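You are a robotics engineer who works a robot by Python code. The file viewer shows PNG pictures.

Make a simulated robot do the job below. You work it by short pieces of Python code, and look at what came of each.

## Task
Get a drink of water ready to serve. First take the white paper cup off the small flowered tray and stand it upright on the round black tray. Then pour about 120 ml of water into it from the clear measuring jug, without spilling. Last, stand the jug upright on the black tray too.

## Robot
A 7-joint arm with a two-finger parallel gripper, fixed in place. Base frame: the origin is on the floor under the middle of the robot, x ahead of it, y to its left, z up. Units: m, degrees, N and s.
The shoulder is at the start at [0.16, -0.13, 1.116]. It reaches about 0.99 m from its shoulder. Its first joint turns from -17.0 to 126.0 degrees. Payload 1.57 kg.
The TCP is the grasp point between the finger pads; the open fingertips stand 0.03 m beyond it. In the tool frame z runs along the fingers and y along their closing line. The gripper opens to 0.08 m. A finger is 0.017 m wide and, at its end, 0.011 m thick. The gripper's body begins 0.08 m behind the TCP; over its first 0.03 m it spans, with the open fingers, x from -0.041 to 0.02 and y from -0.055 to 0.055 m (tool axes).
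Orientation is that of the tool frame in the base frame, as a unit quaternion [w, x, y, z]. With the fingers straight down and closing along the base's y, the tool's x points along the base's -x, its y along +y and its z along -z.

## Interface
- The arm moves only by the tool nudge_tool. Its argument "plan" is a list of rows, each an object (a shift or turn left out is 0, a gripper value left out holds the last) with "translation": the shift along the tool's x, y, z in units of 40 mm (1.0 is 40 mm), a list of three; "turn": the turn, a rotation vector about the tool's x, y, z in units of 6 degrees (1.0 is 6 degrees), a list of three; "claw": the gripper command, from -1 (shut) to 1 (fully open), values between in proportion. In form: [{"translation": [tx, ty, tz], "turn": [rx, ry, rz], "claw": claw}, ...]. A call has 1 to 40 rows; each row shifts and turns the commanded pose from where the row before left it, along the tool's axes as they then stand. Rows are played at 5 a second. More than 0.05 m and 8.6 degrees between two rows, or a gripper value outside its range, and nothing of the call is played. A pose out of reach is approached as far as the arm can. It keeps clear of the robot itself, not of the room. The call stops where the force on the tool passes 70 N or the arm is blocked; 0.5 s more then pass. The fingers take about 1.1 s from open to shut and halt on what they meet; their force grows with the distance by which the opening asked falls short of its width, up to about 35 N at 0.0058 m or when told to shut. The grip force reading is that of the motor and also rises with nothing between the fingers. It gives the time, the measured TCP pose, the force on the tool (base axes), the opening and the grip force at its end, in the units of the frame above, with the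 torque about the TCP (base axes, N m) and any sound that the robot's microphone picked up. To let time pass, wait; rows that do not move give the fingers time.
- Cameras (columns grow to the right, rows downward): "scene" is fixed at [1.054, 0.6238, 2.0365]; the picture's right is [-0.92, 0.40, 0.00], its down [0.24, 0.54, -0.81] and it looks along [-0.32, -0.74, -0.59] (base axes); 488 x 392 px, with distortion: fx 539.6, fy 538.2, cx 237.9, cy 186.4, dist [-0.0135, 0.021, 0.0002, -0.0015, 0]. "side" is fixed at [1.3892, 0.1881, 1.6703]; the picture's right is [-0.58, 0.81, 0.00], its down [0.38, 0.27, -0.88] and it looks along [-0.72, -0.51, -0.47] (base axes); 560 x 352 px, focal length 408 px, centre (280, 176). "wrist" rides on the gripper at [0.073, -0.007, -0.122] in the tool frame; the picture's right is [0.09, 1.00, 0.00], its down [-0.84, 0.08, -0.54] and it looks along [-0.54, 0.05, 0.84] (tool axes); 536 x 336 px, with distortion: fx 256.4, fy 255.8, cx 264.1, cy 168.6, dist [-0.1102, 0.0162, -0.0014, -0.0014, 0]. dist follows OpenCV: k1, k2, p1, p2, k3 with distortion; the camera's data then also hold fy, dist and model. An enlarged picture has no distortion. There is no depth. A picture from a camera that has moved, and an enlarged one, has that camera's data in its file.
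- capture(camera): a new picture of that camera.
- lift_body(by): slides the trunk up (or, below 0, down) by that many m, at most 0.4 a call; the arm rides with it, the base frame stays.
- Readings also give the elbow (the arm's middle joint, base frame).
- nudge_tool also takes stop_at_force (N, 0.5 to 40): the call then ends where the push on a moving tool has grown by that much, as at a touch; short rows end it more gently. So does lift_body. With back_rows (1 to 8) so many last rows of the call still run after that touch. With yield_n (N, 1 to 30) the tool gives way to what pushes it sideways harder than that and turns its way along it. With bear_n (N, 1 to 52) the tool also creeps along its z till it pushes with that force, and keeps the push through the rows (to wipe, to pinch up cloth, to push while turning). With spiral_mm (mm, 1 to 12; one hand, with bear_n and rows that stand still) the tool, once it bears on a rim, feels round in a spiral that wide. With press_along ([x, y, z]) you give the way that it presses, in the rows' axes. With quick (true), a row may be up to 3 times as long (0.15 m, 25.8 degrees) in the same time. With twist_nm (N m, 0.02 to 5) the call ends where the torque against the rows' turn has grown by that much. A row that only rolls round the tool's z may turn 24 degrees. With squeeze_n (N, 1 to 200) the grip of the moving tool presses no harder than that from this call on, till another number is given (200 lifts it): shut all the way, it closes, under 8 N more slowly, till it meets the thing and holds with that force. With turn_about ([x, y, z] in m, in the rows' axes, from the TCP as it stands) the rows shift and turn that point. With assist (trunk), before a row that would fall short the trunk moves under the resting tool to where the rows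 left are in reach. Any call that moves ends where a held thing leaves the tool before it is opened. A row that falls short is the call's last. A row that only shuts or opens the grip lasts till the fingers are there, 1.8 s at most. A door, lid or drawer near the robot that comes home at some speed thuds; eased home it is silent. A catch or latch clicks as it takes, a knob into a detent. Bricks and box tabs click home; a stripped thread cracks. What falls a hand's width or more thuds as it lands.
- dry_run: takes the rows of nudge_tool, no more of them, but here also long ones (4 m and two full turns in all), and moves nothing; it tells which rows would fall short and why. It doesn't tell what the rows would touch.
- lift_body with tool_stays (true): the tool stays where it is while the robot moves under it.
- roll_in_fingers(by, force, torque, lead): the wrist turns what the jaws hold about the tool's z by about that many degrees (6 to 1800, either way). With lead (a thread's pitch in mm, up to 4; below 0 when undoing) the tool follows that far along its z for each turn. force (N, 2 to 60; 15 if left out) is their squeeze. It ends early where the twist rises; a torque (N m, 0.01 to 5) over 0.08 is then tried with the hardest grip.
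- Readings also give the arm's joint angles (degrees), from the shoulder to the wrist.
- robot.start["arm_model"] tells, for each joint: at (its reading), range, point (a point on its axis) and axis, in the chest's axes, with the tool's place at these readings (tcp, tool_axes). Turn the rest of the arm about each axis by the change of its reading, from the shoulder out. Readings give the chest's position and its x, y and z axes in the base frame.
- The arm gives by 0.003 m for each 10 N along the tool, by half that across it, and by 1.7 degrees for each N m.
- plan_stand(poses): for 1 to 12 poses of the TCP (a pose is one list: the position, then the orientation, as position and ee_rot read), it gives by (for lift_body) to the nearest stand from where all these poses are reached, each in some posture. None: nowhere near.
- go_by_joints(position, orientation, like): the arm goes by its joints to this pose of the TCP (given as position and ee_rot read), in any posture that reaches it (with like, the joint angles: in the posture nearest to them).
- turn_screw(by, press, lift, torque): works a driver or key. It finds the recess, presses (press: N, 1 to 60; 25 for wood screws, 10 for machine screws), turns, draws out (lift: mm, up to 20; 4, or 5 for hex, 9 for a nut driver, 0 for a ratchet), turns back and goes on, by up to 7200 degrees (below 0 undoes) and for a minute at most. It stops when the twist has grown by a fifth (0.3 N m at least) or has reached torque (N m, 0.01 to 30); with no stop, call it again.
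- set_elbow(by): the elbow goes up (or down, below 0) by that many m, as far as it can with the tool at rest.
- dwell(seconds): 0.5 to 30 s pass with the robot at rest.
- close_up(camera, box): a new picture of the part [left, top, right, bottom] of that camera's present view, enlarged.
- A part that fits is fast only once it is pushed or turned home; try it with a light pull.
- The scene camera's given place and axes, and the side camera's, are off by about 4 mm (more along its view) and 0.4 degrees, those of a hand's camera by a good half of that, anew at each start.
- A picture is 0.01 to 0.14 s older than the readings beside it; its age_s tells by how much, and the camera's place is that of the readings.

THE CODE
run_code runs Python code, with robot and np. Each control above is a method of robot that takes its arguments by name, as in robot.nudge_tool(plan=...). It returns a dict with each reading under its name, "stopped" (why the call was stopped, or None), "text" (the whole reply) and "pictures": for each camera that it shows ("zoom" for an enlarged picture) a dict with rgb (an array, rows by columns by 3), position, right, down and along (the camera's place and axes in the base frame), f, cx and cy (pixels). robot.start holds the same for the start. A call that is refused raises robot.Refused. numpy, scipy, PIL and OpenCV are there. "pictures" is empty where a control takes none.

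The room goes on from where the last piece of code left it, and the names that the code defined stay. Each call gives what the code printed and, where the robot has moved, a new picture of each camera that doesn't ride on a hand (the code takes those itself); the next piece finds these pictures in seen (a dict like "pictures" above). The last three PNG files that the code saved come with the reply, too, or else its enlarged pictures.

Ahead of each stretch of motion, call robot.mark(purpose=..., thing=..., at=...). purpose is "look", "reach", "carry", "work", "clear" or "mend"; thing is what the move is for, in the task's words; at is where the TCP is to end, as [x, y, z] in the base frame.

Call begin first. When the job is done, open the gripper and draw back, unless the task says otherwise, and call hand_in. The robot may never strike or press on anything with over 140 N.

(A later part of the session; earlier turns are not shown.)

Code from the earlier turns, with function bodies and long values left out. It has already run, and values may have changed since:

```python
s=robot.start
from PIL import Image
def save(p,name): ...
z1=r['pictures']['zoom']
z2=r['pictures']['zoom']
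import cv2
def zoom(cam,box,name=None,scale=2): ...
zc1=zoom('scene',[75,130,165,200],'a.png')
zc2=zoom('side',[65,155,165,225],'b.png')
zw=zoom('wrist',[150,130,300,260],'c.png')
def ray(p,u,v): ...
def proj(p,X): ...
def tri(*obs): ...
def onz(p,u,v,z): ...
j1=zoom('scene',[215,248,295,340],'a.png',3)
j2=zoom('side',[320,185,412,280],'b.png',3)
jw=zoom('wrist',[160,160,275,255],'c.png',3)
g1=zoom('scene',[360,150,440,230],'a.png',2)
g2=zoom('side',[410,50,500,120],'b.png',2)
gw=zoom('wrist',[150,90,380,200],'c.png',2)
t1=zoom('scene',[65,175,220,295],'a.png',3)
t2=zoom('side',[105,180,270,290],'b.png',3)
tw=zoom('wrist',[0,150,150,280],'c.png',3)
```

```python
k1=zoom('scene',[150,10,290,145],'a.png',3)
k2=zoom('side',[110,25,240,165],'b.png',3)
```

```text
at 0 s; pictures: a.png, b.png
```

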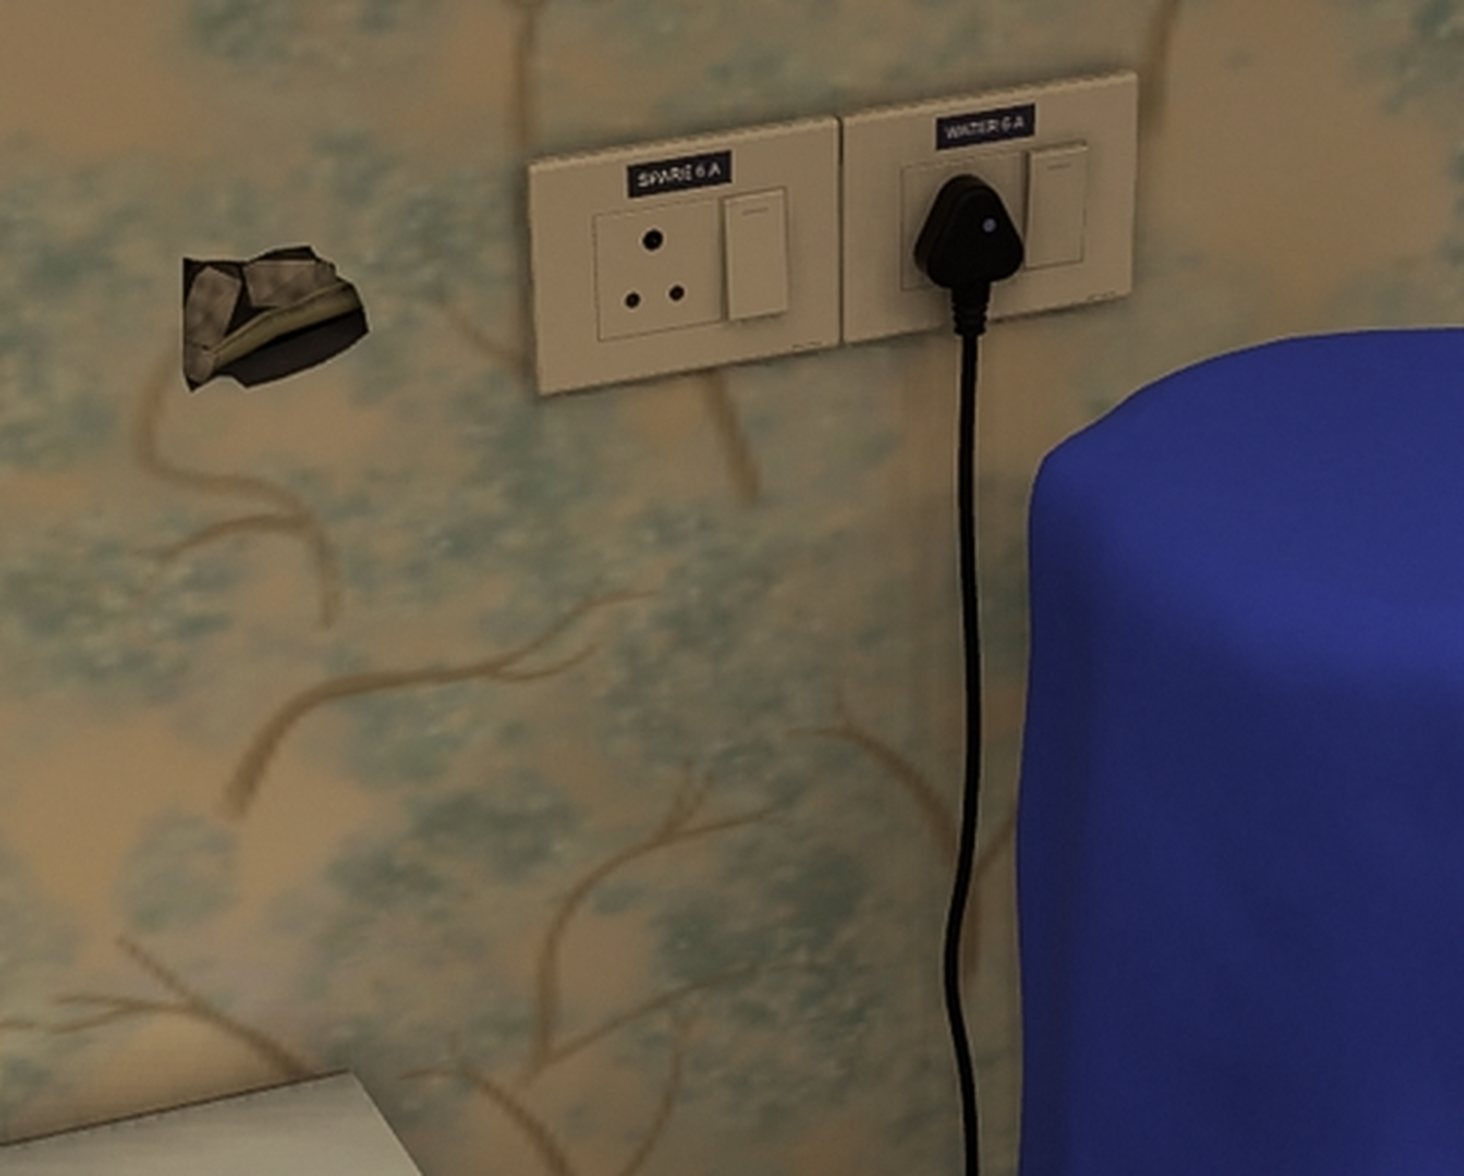

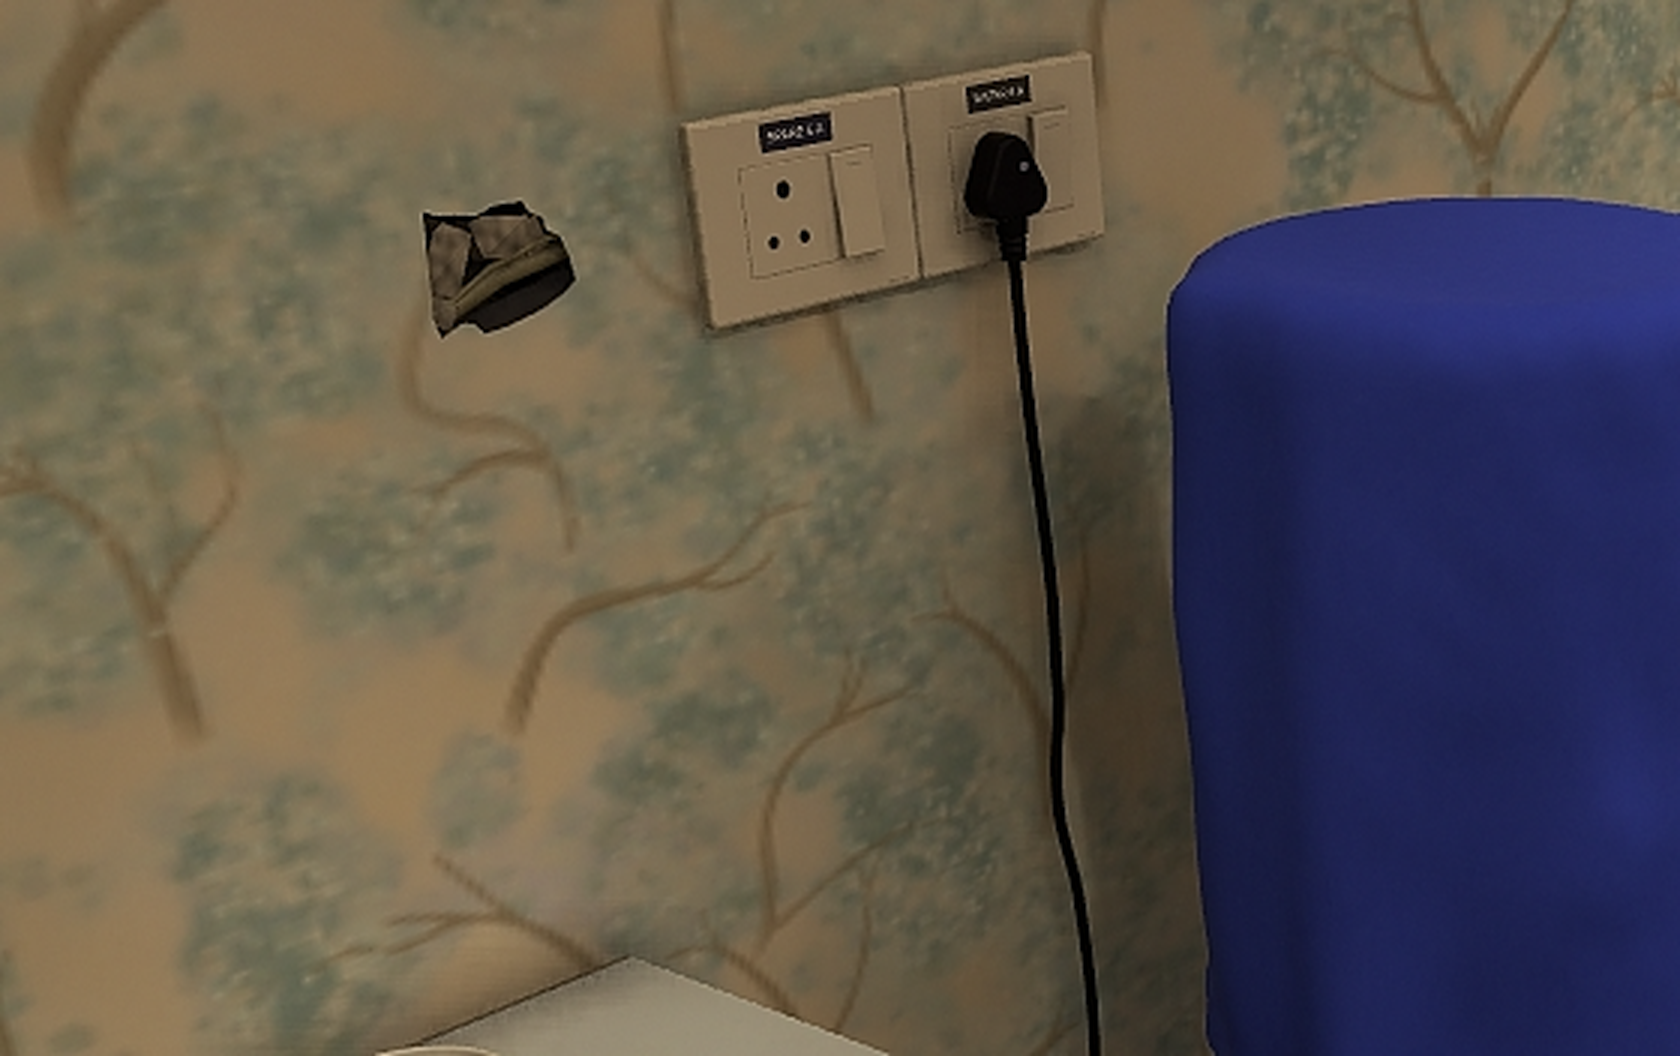

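```python
from scipy.optimize import least_squares
from scipy.spatial.transform import Rotation as Rot
def camname(p):
    if np.linalg.norm(p['position']-np.array([1.054,0.6238,2.0365]))<1e-3: return 'scene'
    if np.linalg.norm(p['position']-np.array([1.3892,0.1881,1.6703]))<1e-3: return 'side'
    return 'wrist'
CAL={'scene':np.zeros(6),'side':np.zeros(6),'wrist':np.zeros(6)}
def C(p,cal=None):
    c=(cal or CAL)[camname(p)]
    M=np.c_[p['right'],p['down'],p['along']]
    M2=M@Rot.from_rotvec(c[3:]).as_matrix()
    q=dict(p); q['position']=p['position']+M@c[:3]; q['right'],q['down'],q['along']=M2.T
    return q
def O(p,u,v,sc): return (p,(u+.5)/sc-.5,(v+.5)/sc-.5)
pts={
'm1000r':[O(j1,378,587,3),O(j2,659,502,3),O(jw,797,928,3)],
'm750r':[O(j1,389,692,3),O(j2,649,616,3),O(jw,816,812,3)],
'm500r':[O(j1,399,800,3),O(j2,638,734,3),O(jw,835,700,3)],
'm250r':[O(j1,410,911,3),O(j2,628,855,3)],
'm1000l':[O(j1,326,516,3),O(j2,565,474,3),O(jw,702,929,3)],
'm750l':[O(j1,338,622,3),O(j2,559,589,3),O(jw,727,814,3)],
'm500l':[O(j1,350,733,3),O(j2,553,706,3),O(jw,752,702,3)],
'corner':[O(z1,461,361,1),O(j2,1363,752,3),O(gw,551,349,2)],
'far':[O(k1,351,1072,3),O(k2,632,957,3)],
'sock':[O(k1,653,239,3),O(k2,783,189,3)],
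'sock2':[O(k1,632,300,3),O(k2,773,243,3)],
'plug':[O(k1,989,225,3),O(k2,1024,166,3)],
'hole':[O(k1,183,258,3),O(k2,423,212,3)],
'green':[O(zc1,745,509,2),O(zc2,861,339,2)],
'brown':[O(zc1,172,482,2),O(zc2,238,468,2)],
'pink':[O(zc1,141,607,2),O(zc2,292,568,2),O(tw,172,635,3)],
'leaf':[O(zc1,326,578,2),O(zc2,476,496,2)],
'sp1':[O(t1,1095,405,3),O(t2,1081,257,3),O(tw,622,244,3)],
'sp2':[O(t1,786,439,3),O(t2,793,376,3),O(tw,660,440,3)],
'sp3':[O(t1,657,811,3),O(t2,955,709,3)],
'sp4':[O(t1,772,922,3),O(t2,1171,759,3)],
'sp5':[O(t1,925,292,3),O(t2,826,224,3),O(tw,436,303,3)],
}
P0=np.array(s['position']); 
def Rq(q): return Rot.from_quat([q[1],q[2],q[3],q[0]]).as_matrix()
R0=Rq(s['ee_rot'])
# (obs, tcp, R, sx(tool x sign), sy, halfwidth)
fing=[(O(g1,272,453,2),P0,R0,-1,-1,.04),(O(g1,334,435,2),P0,R0,1,-1,.04),(O(g1,515,684,2),P0,R0,-1,1,.04),
(O(g2,307,565,2),P0,R0,-1,-1,.04),(O(g2,329,547,2),P0,R0,1,-1,.04),(O(g2,680,636,2),P0,R0,-1,1,.04),
(O(gw,250,215,2),P0,R0,1,-1,.04),(O(gw,256,318,2),P0,R0,-1,-1,.04),(O(gw,828,264,2),P0,R0,1,1,.04),(O(gw,803,360,2),P0,R0,-1,1,.04)]
level=[['corner','far'],['sp1','sp2','sp3','sp4','sp5']]
def BA():
    global CAL,PT
    names=list(pts)
    x0=np.r_[np.zeros(18),[0.0085,0,0.03],np.concatenate([tri(*pts[n])[0] for n in names])]
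    def res(x):
        cal={'scene':x[:6],'side':x[6:12],'wrist':x[12:18]}
        r=[]
        sg=np.array([.003,.003,.006,.005,.005,.005])
        r+=list(x[:6]/sg)+list(x[6:12]/sg)+list(x[12:18]/sg/.6)
        r+=list((x[18:21]-[.0085,0,.03])/.001)
        X=dict(zip(names,x[21:].reshape(-1,3)))
        def e(o,P,sig):
            p,u,v=o;q=C(p,cal);d=np.linalg.norm(P-q['position'])
            return list((proj(q,P)[0]-[u,v])/p['f']*d/sig)
        for n in names:
            for o in pts[n]: r+=e(o,X[n],.0005)
        for o,P,R,sx,sy,h in fing:
            r+=e(o,P+R@np.array([sx*x[18],sy*(h+x[19]),x[20]]),.0005)
        for g in level:
            zz=np.array([X[n][2] for n in g]); r+=list((zz-zz.mean())/.0004)
        return np.array(r)
    so=least_squares(res,x0,x_scale=.001)
    x=so.x; CAL={'scene':x[:6],'side':x[6:12],'wrist':x[12:18]}
    PT=dict(zip(names,x[21:].reshape(-1,3)))
    cov=np.linalg.inv(so.jac.T@so.jac); sd=np.sqrt(np.diag(cov))[21:].reshape(-1,3)
    print(CAL,x[18:21],'rms',np.sqrt(np.mean(so.fun**2)),np.abs(so.fun).max())
    for n,d in zip(names,sd): print(n,PT[n],d)
BA()
```

```text
{'scene': array([ 0.0005,  0.001 , -0.    , -0.0052,  0.0003, -0.0007]), 'side': array([ 0.0006,  0.0016,  0.0017,  0.0023, -0.0012, -0.0029]), 'wrist': array([-0.0004,  0.0018, -0.0003, -0.0026, -0.0014,  0.0024])} [0.0079 0.0009 0.0301] rms 0.3740498963435713 1.123747320986302
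m1000r [ 0.7672 -0.0869  1.1923] [0.0013 0.0008 0.0013]
m750r [ 0.7654 -0.0874  1.1658] [0.0014 0.0008 0.0014]
m500r [ 0.7638 -0.0879  1.1377] [0.0014 0.0008 0.0015]
m250r [ 0.7616 -0.0886  1.1074] [0.0015 0.001  0.0018]
m1000l [ 0.7691 -0.1047  1.1922] [0.0014 0.0008 0.0013]
m750l [ 0.7675 -0.1047  1.1657] [0.0014 0.0008 0.0014]
m500l [ 0.7657 -0.1047  1.1377] [0.0014 0.0008 0.0015]
corner [0.6009 0.0011 1.0701] [0.0009 0.0006 0.0016]
far [ 0.6027 -0.9475  1.0701] [0.0021 0.0043 0.0017]
sock [ 0.4647 -0.9418  1.3962] [0.002  0.004  0.0016]
sock2 [ 0.4735 -0.9424  1.374 ] [0.002  0.004  0.0016]
plug [ 0.3376 -0.9214  1.3894] [0.002  0.004  0.0015]
hole [ 0.6405 -0.9498  1.4134] [0.0021 0.004  0.0016]
green [ 0.7765 -0.7377  1.0727] [0.0021 0.0034 0.0021]
brown [ 0.9234 -0.8163  1.0732] [0.0025 0.0039 0.0022]
pink [ 0.9438 -0.7568  1.074 ] [0.0025 0.0033 0.0021]
leaf [ 0.8931 -0.7518  1.0728] [0.0024 0.0036 0.0022]
sp1 [ 0.7337 -0.5064  1.0743] [0.0016 0.0021 0.0018]
sp2 [ 0.8218 -0.5282  1.0742] [0.0019 0.0022 0.0018]
sp3 [ 0.8967 -0.3901  1.0745] [0.002  0.0019 0.0018]
sp4 [ 0.8799 -0.3368  1.0745] [0.0019 0.0017 0.0018]
sp5 [ 0.764  -0.5777  1.0746] [0.0017 0.0024 0.0018]
at 0 s; pictures: none, as the robot has not moved
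```

```python
def fitcirc(sets,x0,z=None):
    rays=[ray(C(p),(u+.5)/sc-.5,(v+.5)/sc-.5) for p,sc,L in sets for u,v in L]
    o=np.array([r[0] for r in rays]);d=np.array([r[1] for r in rays])
    def f(x):
        zz=x[2] if z is None else z
        X=o+d*((zz-o[:,2])/d[:,2])[:,None]
        return np.hypot(X[:,0]-x[0],X[:,1]-x[1])-x[3]
    so=least_squares(f,x0,x_scale=.01)
    if z is not None: so.x[2]=z
    return so.x,round(float(np.sqrt(np.mean(so.fun**2))),5)
print('cup rim outer',fitcirc([(zc1,2,[(372,288),(385,250),(440,213),(520,200),(590,214),(628,240),(639,265),(620,303),(560,338),(490,349),(420,339),(385,315)]),
 (zc2,2,[(451,170),(470,134),(540,99),(630,86),(700,97),(731,128),(715,163),(650,198),(560,214),(490,206),(460,190)])],[.825,-.77,1.146,.036]))
print('cup bottom',fitcirc([(zc1,2,[(448,512),(470,532),(520,543),(570,537),(610,518),(629,495)]),(zc2,2,[(548,403),(575,419),(615,423),(670,414),(715,394),(733,373)])],[.825,-.77,1.073,.026],z=1.073))
print('tray rim',fitcirc([(t1,3,[(87,650),(130,500),(300,333),(550,212),(820,173),(1100,222),(1290,365),(1360,530),(1320,680),(130,790),(250,908)]),
 (t2,3,[(128,590),(190,445),(400,255),(700,128),(970,101),(1250,135),(1480,260),(1560,430),(1510,600),(180,745)]),
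 (tw,3,[(267,370),(300,255),(430,170),(330,530),(500,690),(700,793)])],[.84,-.45,1.095,.18]))
print('tray floor',fitcirc([(t1,3,[(172,660),(215,530),(400,366),(600,287),(830,261),(1050,300),(1220,410),(1295,570)]),
 (t2,3,[(226,630),(270,490),(450,330),(700,230),(980,194),(1250,230),(1420,335),(1487,490)]),(tw,3,[(388,350),(420,255),(440,490),(600,652)])],[.84,-.45,1.0743,.16]))
print('water',fitcirc([(j1,3,[(360,760),(400,640),(500,562),(640,531),(800,563),(900,650),(938,760),(900,870),(800,945),(650,976),(500,947),(400,870)]),
 (j2,3,[(428,670),(460,588),(550,537),(650,525),(800,556),(900,625),(945,715),(900,793),(820,831),(720,843),(600,821),(500,770)]),
 (jw,3,[(528,370),(560,283),(650,226),(760,209),(900,242),(990,320),(1027,420),(1000,500),(920,563),(800,590),(650,556),(560,470)])],[.71,-.1,1.113,.053]))
print('jug rim outer',fitcirc([(j1,3,[(292,335),(780,82),(900,137),(985,230),(1020,335),(1000,425)]),
 (j2,3,[(660,67),(800,79),(950,131),(1030,195),(1061,270)]),
 (jw,3,[(1030,820),(1010,735),(940,655),(830,590),(600,551),(450,580),(1010,905)])],[.71,-.1,1.23,.063]))
print('jug rim highlights',fitcirc([(j1,3,[(721,79),(804,94),(838,114),(979,443),(931,499),(850,550),(674,590),(598,586),(515,563)]),
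 (j2,3,[(660,70),(600,71),(520,94),(799,82),(1046,292),(1015,346),(920,388),(833,401),(590,370)]),
 (jw,3,[(565,559),(660,553),(760,570),(965,688),(1017,772),(1010,893),(985,935)])],[.71,-.1,1.23,.063]))
print('jug bottom outer',fitcirc([(j1,3,[(400,1015),(500,1093),(650,1122),(800,1090),(890,1020)]),
 (j2,3,[(440,880),(520,956),(700,1000),(830,975),(905,915)]),(jw,3,[(640,140),(790,98),(920,130),(1010,205)])],[.71,-.1,1.07,.053]))
print('water bottom',fitcirc([(j1,3,[(410,1000),(500,1073),(650,1105),(800,1071),(880,1000)]),
 (j2,3,[(455,875),(530,942),(700,981),(820,959),(895,905)]),(jw,3,[(650,148),(790,113),(920,145),(1000,215)])],[.71,-.1,1.07,.053]))
```

```text
cup rim outer (array([ 0.8284, -0.7699,  1.1469,  0.0377]), 0.0011)
cup bottom (array([ 0.8277, -0.7702,  1.073 ,  0.0261]), 0.00024)
tray rim (array([ 0.8536, -0.4618,  1.095 ,  0.1746]), 0.00149)
tray floor (array([ 0.8543, -0.4619,  1.0755,  0.1564]), 0.00094)
water (array([ 0.7103, -0.103 ,  1.1105,  0.0502]), 0.00051)
jug rim outer (array([ 0.7107, -0.1031,  1.2153,  0.0602]), 0.0004)
jug rim highlights (array([ 0.7104, -0.1028,  1.2157,  0.0588]), 0.00057)
jug bottom outer (array([ 0.7106, -0.1031,  1.0722,  0.0506]), 0.00047)
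water bottom (array([ 0.7105, -0.1032,  1.075 ,  0.0488]), 0.00054)
at 0 s; pictures: none, as the robot has not moved
```

```python
b1=zoom('scene',[220,35,400,265],'a.png',3)
b2=zoom('side',[190,40,350,230],'b.png',3)
b3=zoom('scene',[340,40,488,300],'c.png',2)
```

```text
at 0 s; pictures: a.png, b.png, c.png
```

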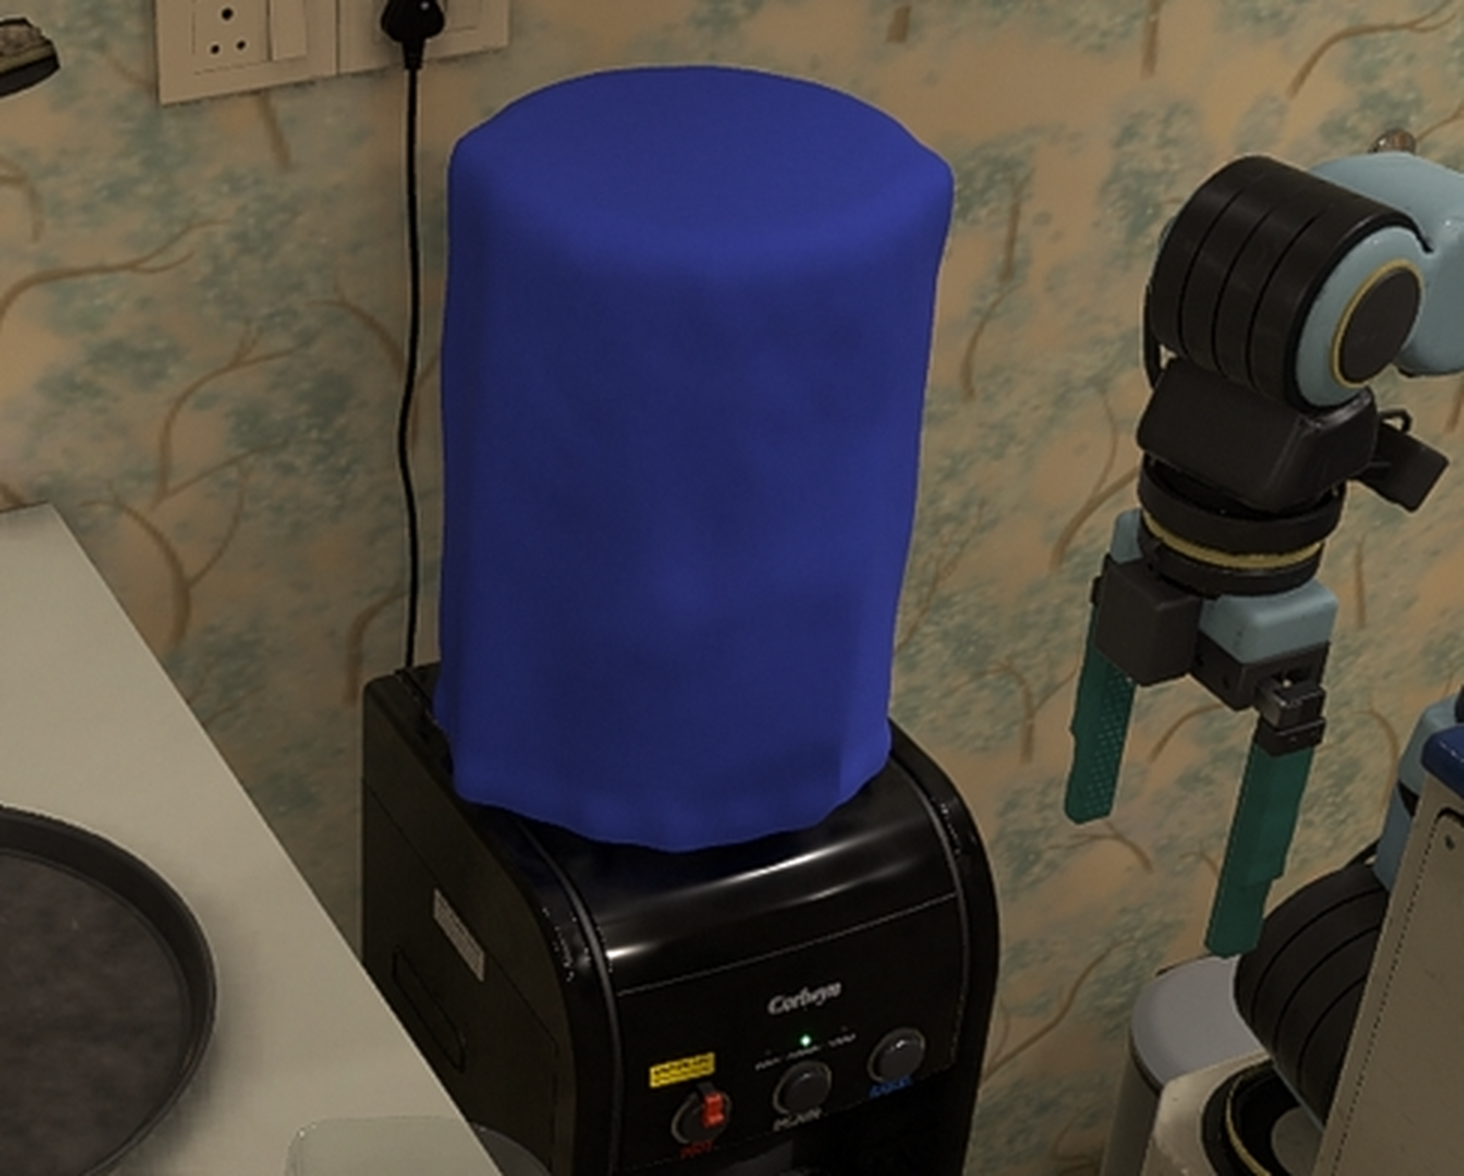

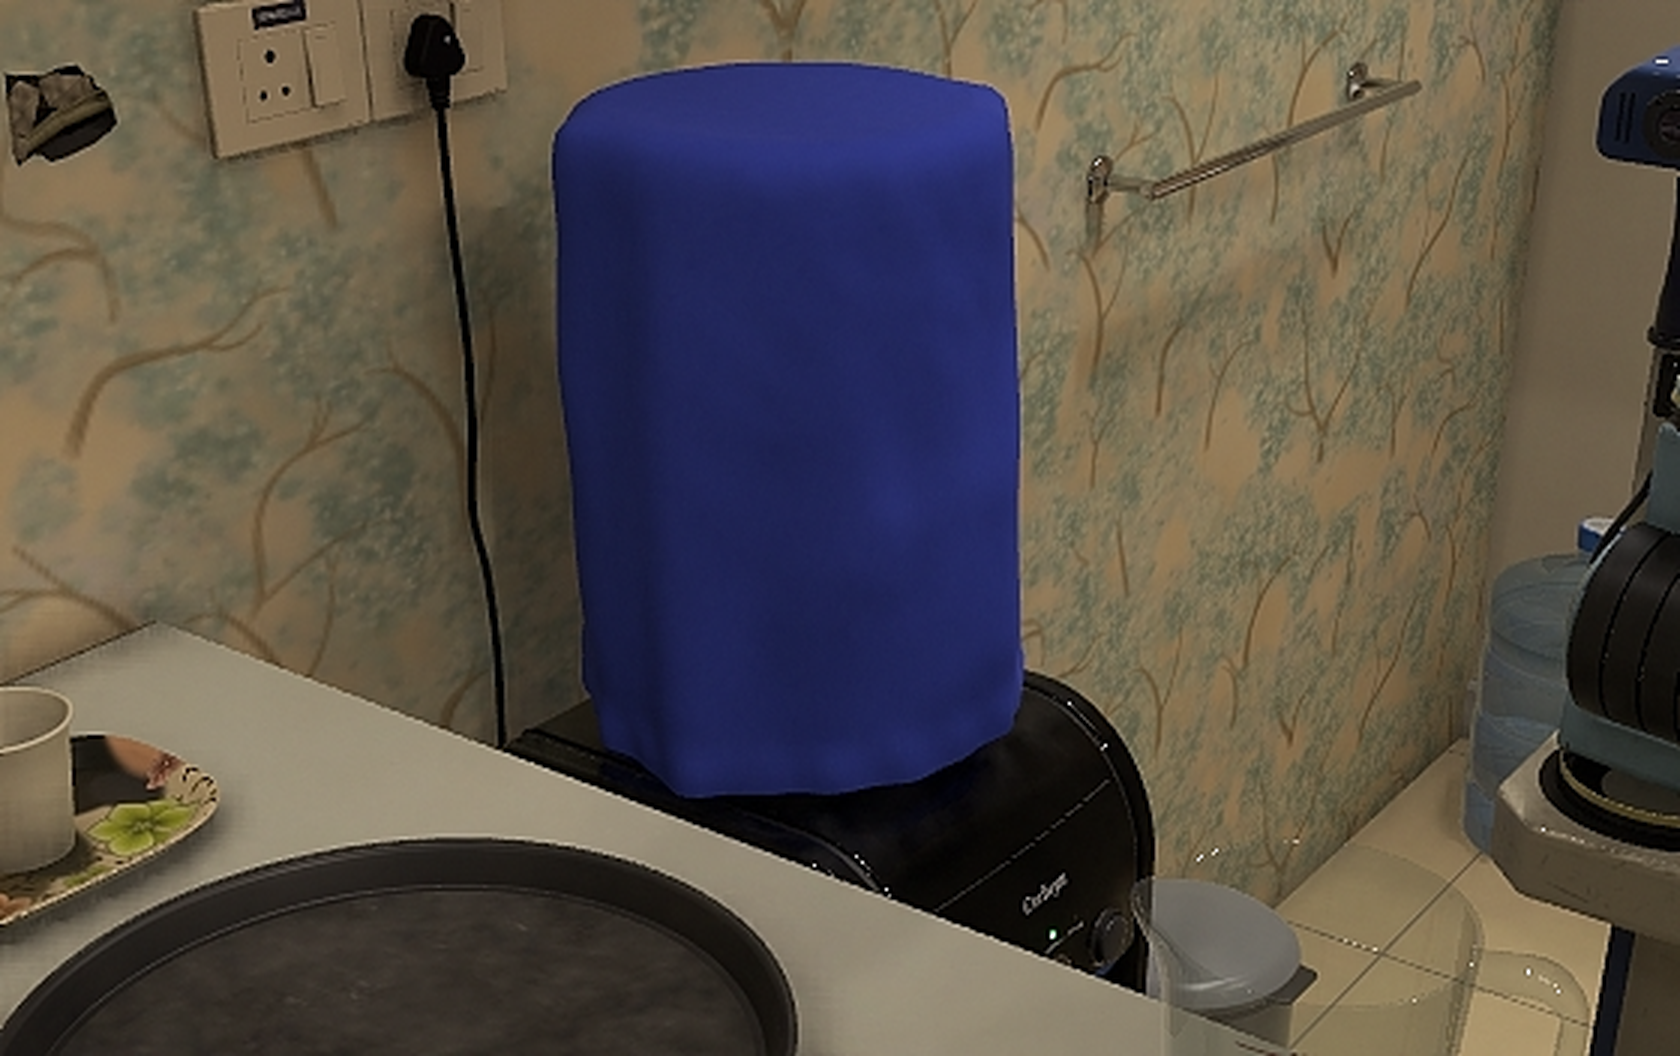

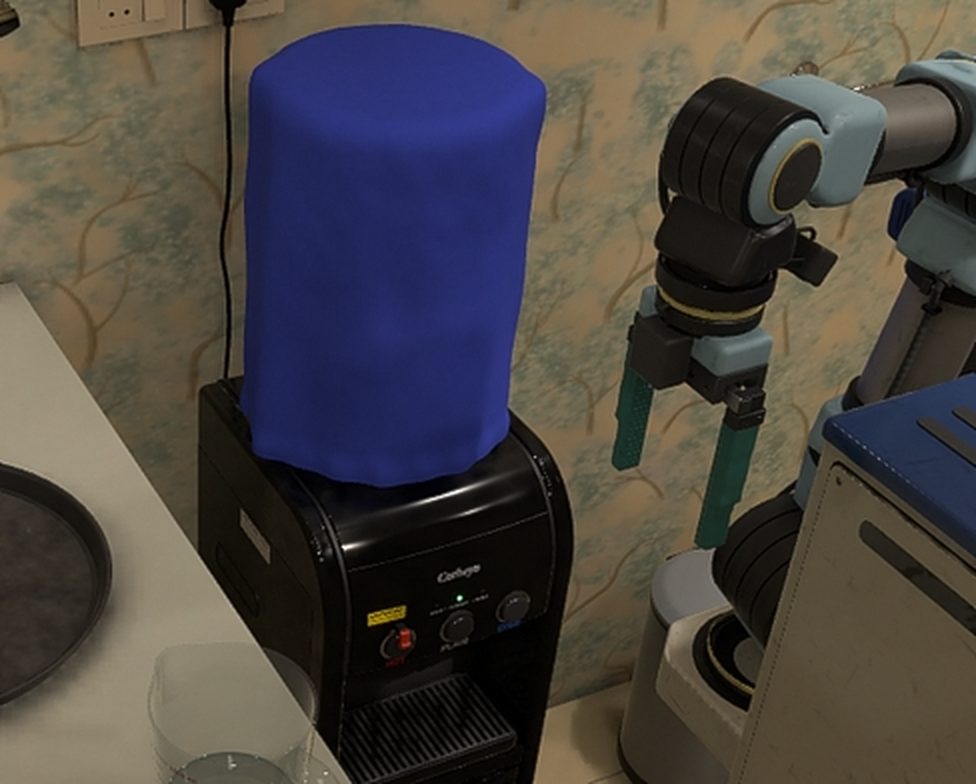

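```python
def T(*obs): return tri(*[(C(p),u,v) for p,u,v in obs])
def fitcyl(sets,x0):
    rays=[ray(C(p),(u+.5)/sc-.5,(v+.5)/sc-.5) for p,sc,L in sets for u,v in L]
    def f(x):
        r=[]
        for o,d in rays:
            n=np.array([-d[1],d[0]]);n/=np.linalg.norm(n); r.append(abs((x[:2]-o[:2])@n)-x[2])
        return r
    so=least_squares(f,x0);return so.x,so.fun
print('bottle',fitcyl([(b1,3,[(447,200),(442,450),(437,700),(953,200),(920,450),(890,700)]),(b2,3,[(554,160),(565,400),(582,650),(1013,160),(1019,400),(1022,660)])],[.4,-.7,.14]))
print('bottle top',fitcirc([(b1,3,[(520,100),(700,66),(860,107)]),(b2,3,[(620,85),(800,63),(960,80)])],[.4,-.7,1.4,.13]))
print('led',T(O(b1,806,1041,3),O(b2,1053,934,3)))
print('cab corner',T(O(g1,935,345,2),O(g2,918,222,2)))
print('spout',T(O(j1,372,97,3),O(j2,362,160,3),O(jw,282,862,3)))
c1=zoom('side',[370,0,560,352],'a.png',3)
c2=zoom('scene',[340,140,488,392],'b.png',2)
c3=zoom('wrist',[150,0,536,200],'c.png',2)
```

```text
bottle (array([ 0.2478, -0.7158,  0.1515]), array([ 0.0012,  0.0012,  0.0012, -0.0004,  0.0005,  0.0035, -0.0036,
       -0.    ,  0.0003, -0.0091, -0.001 ,  0.0064]))
bottle top (array([ 0.2527, -0.71  ,  1.3604,  0.129 ]), 0.00291)
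led (array([ 0.2469, -0.4971,  0.8219]), [0.0007, 0.0007])
cab corner (array([0.3769, 0.0386, 1.4449]), [0.0018, 0.0018])
spout (array([ 0.7314, -0.1713,  1.2146]), [0.0014, 0.0013, 0.001])
at 0 s; pictures: a.png, b.png, c.png
```

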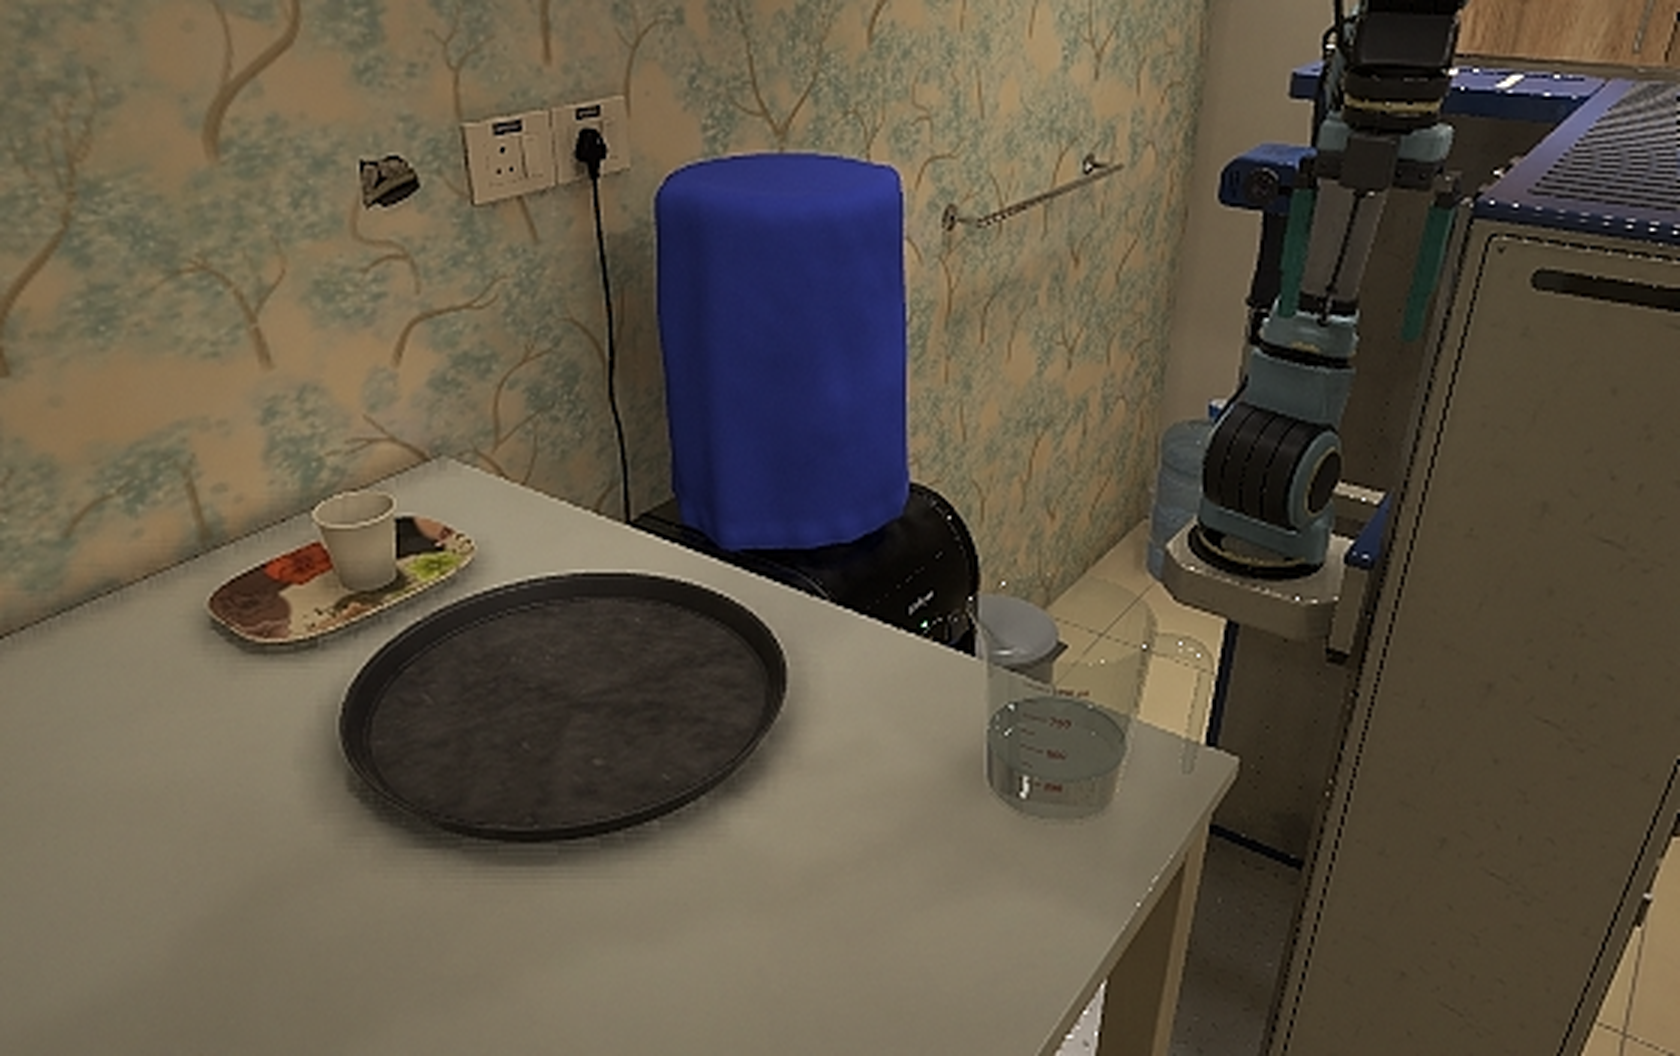

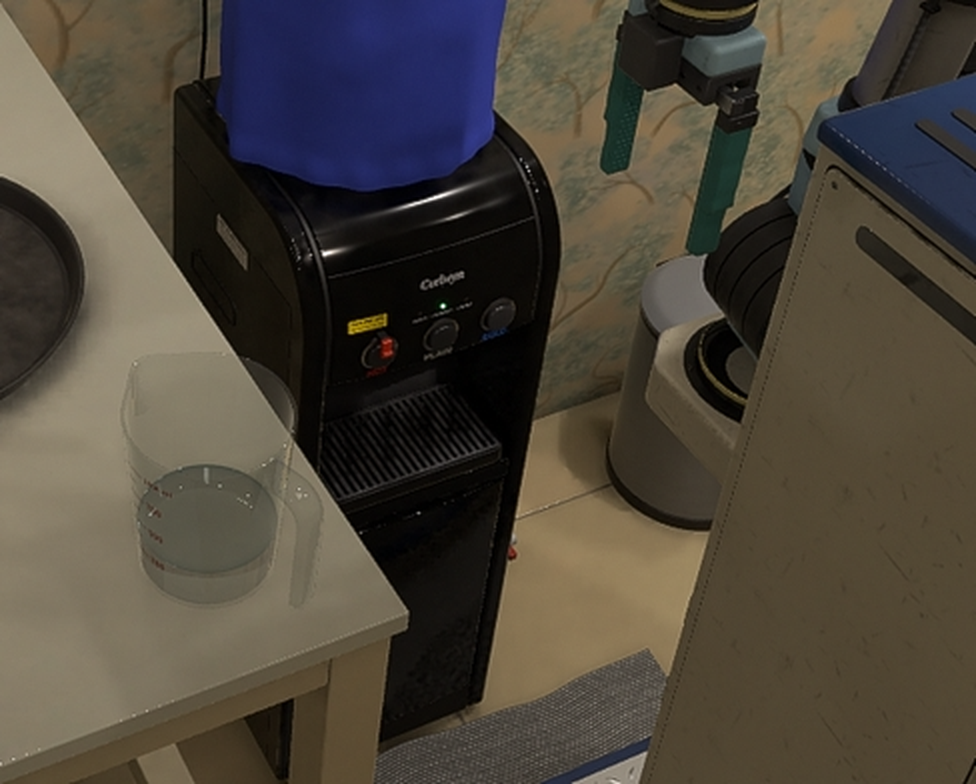

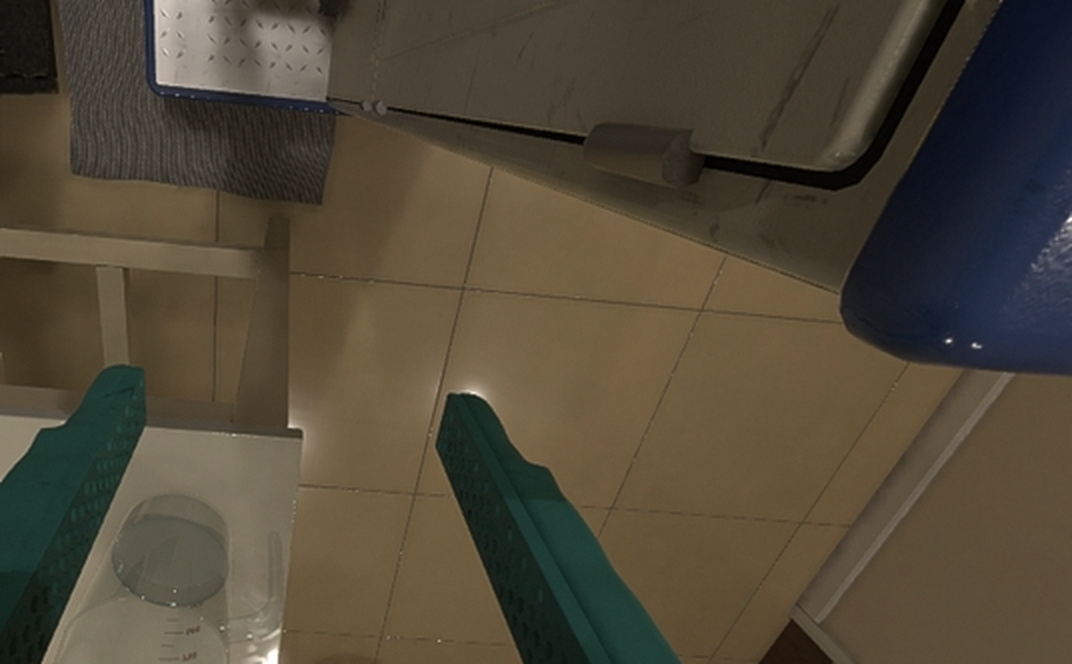

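```python
JC=np.array([0.7105,-0.1031])
sil=[(j1,1017,790,-1),(j1,985,1090,-1),(j1,1127,735,1),(j1,1088,1070,1),
(j2,1213,435,-1),(j2,1145,790,-1),(j2,1271,420,1),(j2,1191,795,1),
(jw,1191,285,-1),(jw,1194,560,-1),(jw,1254,330,1),(jw,1260,620,1)]
def f(x,pr=False):
    r,ph,a,b,c=x; er=np.array([np.cos(ph),np.sin(ph)]); et=np.array([-er[1],er[0]]); cen=JC+r*er; out=[]
    for p,u,v,sg in sil:
        q=C(p);o,d=ray(q,(u+.5)/3-.5,(v+.5)/3-.5); n=np.array([-d[1],d[0]]);n/=np.linalg.norm(n)
        if n@q['right'][:2]*sg<0:n=-n
        sup=abs(n@er)*(a-c)+abs(n@et)*(b-c)+c
        out.append((o[:2]-cen)@n-sup)
        if pr: print(np.degrees(np.arctan2(n@et,n@er)).round(1),round((o[:2]-cen)@n,4),round(sup,4),'z',round(o[2]+d[2]*((cen-o[:2])@d[:2])/(d[:2]@d[:2]),4))
    return np.r_[out,(c-.003)*.1]
so=least_squares(f,[.093,np.radians(110),.006,.01,.003]);print(so.x,np.degrees(so.x[1]));f(so.x,True)
def enh(z,name,sc=3,crop=None):
    a=z['rgb'].astype(float)
    if crop: a=a[crop[1]:crop[3],crop[0]:crop[2]]
    a=cv2.resize(a,None,fx=sc,fy=sc,interpolation=cv2.INTER_CUBIC)
    bl=cv2.GaussianBlur(a,(0,0),25); a=np.clip(bl*1.2+(a-bl)*3,0,255)
    Image.fromarray(a.astype(np.uint8)).save(name)
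enh(j1,'a.png',5,(250,140,420,392));enh(j2,'b.png',5,(300,50,470,300));enh(jw,'c.png',5,(290,60,460,290))
```

```text
[0.0949 1.9111 0.0041 0.0098 0.0026] 109.50017619685897
-139.4 0.0074 0.0085 z 1.1788
-139.2 0.0094 0.0085 z 1.1037
39.3 0.0094 0.0083 z 1.1943
39.5 0.0074 0.0084 z 1.1113
176.7 0.0038 0.0045 z 1.1862
176.8 0.0053 0.0045 z 1.1026
-4.1 0.0058 0.0046 z 1.1918
-3.9 0.0032 0.0046 z 1.1037
161.9 0.0078 0.0063 z 1.1007
162.4 0.0046 0.0062 z 1.1798
-15.8 0.0051 0.006 z 1.1144
-15.5 0.0071 0.006 z 1.1941
at 0 s; pictures: a.png, b.png, c.png
```

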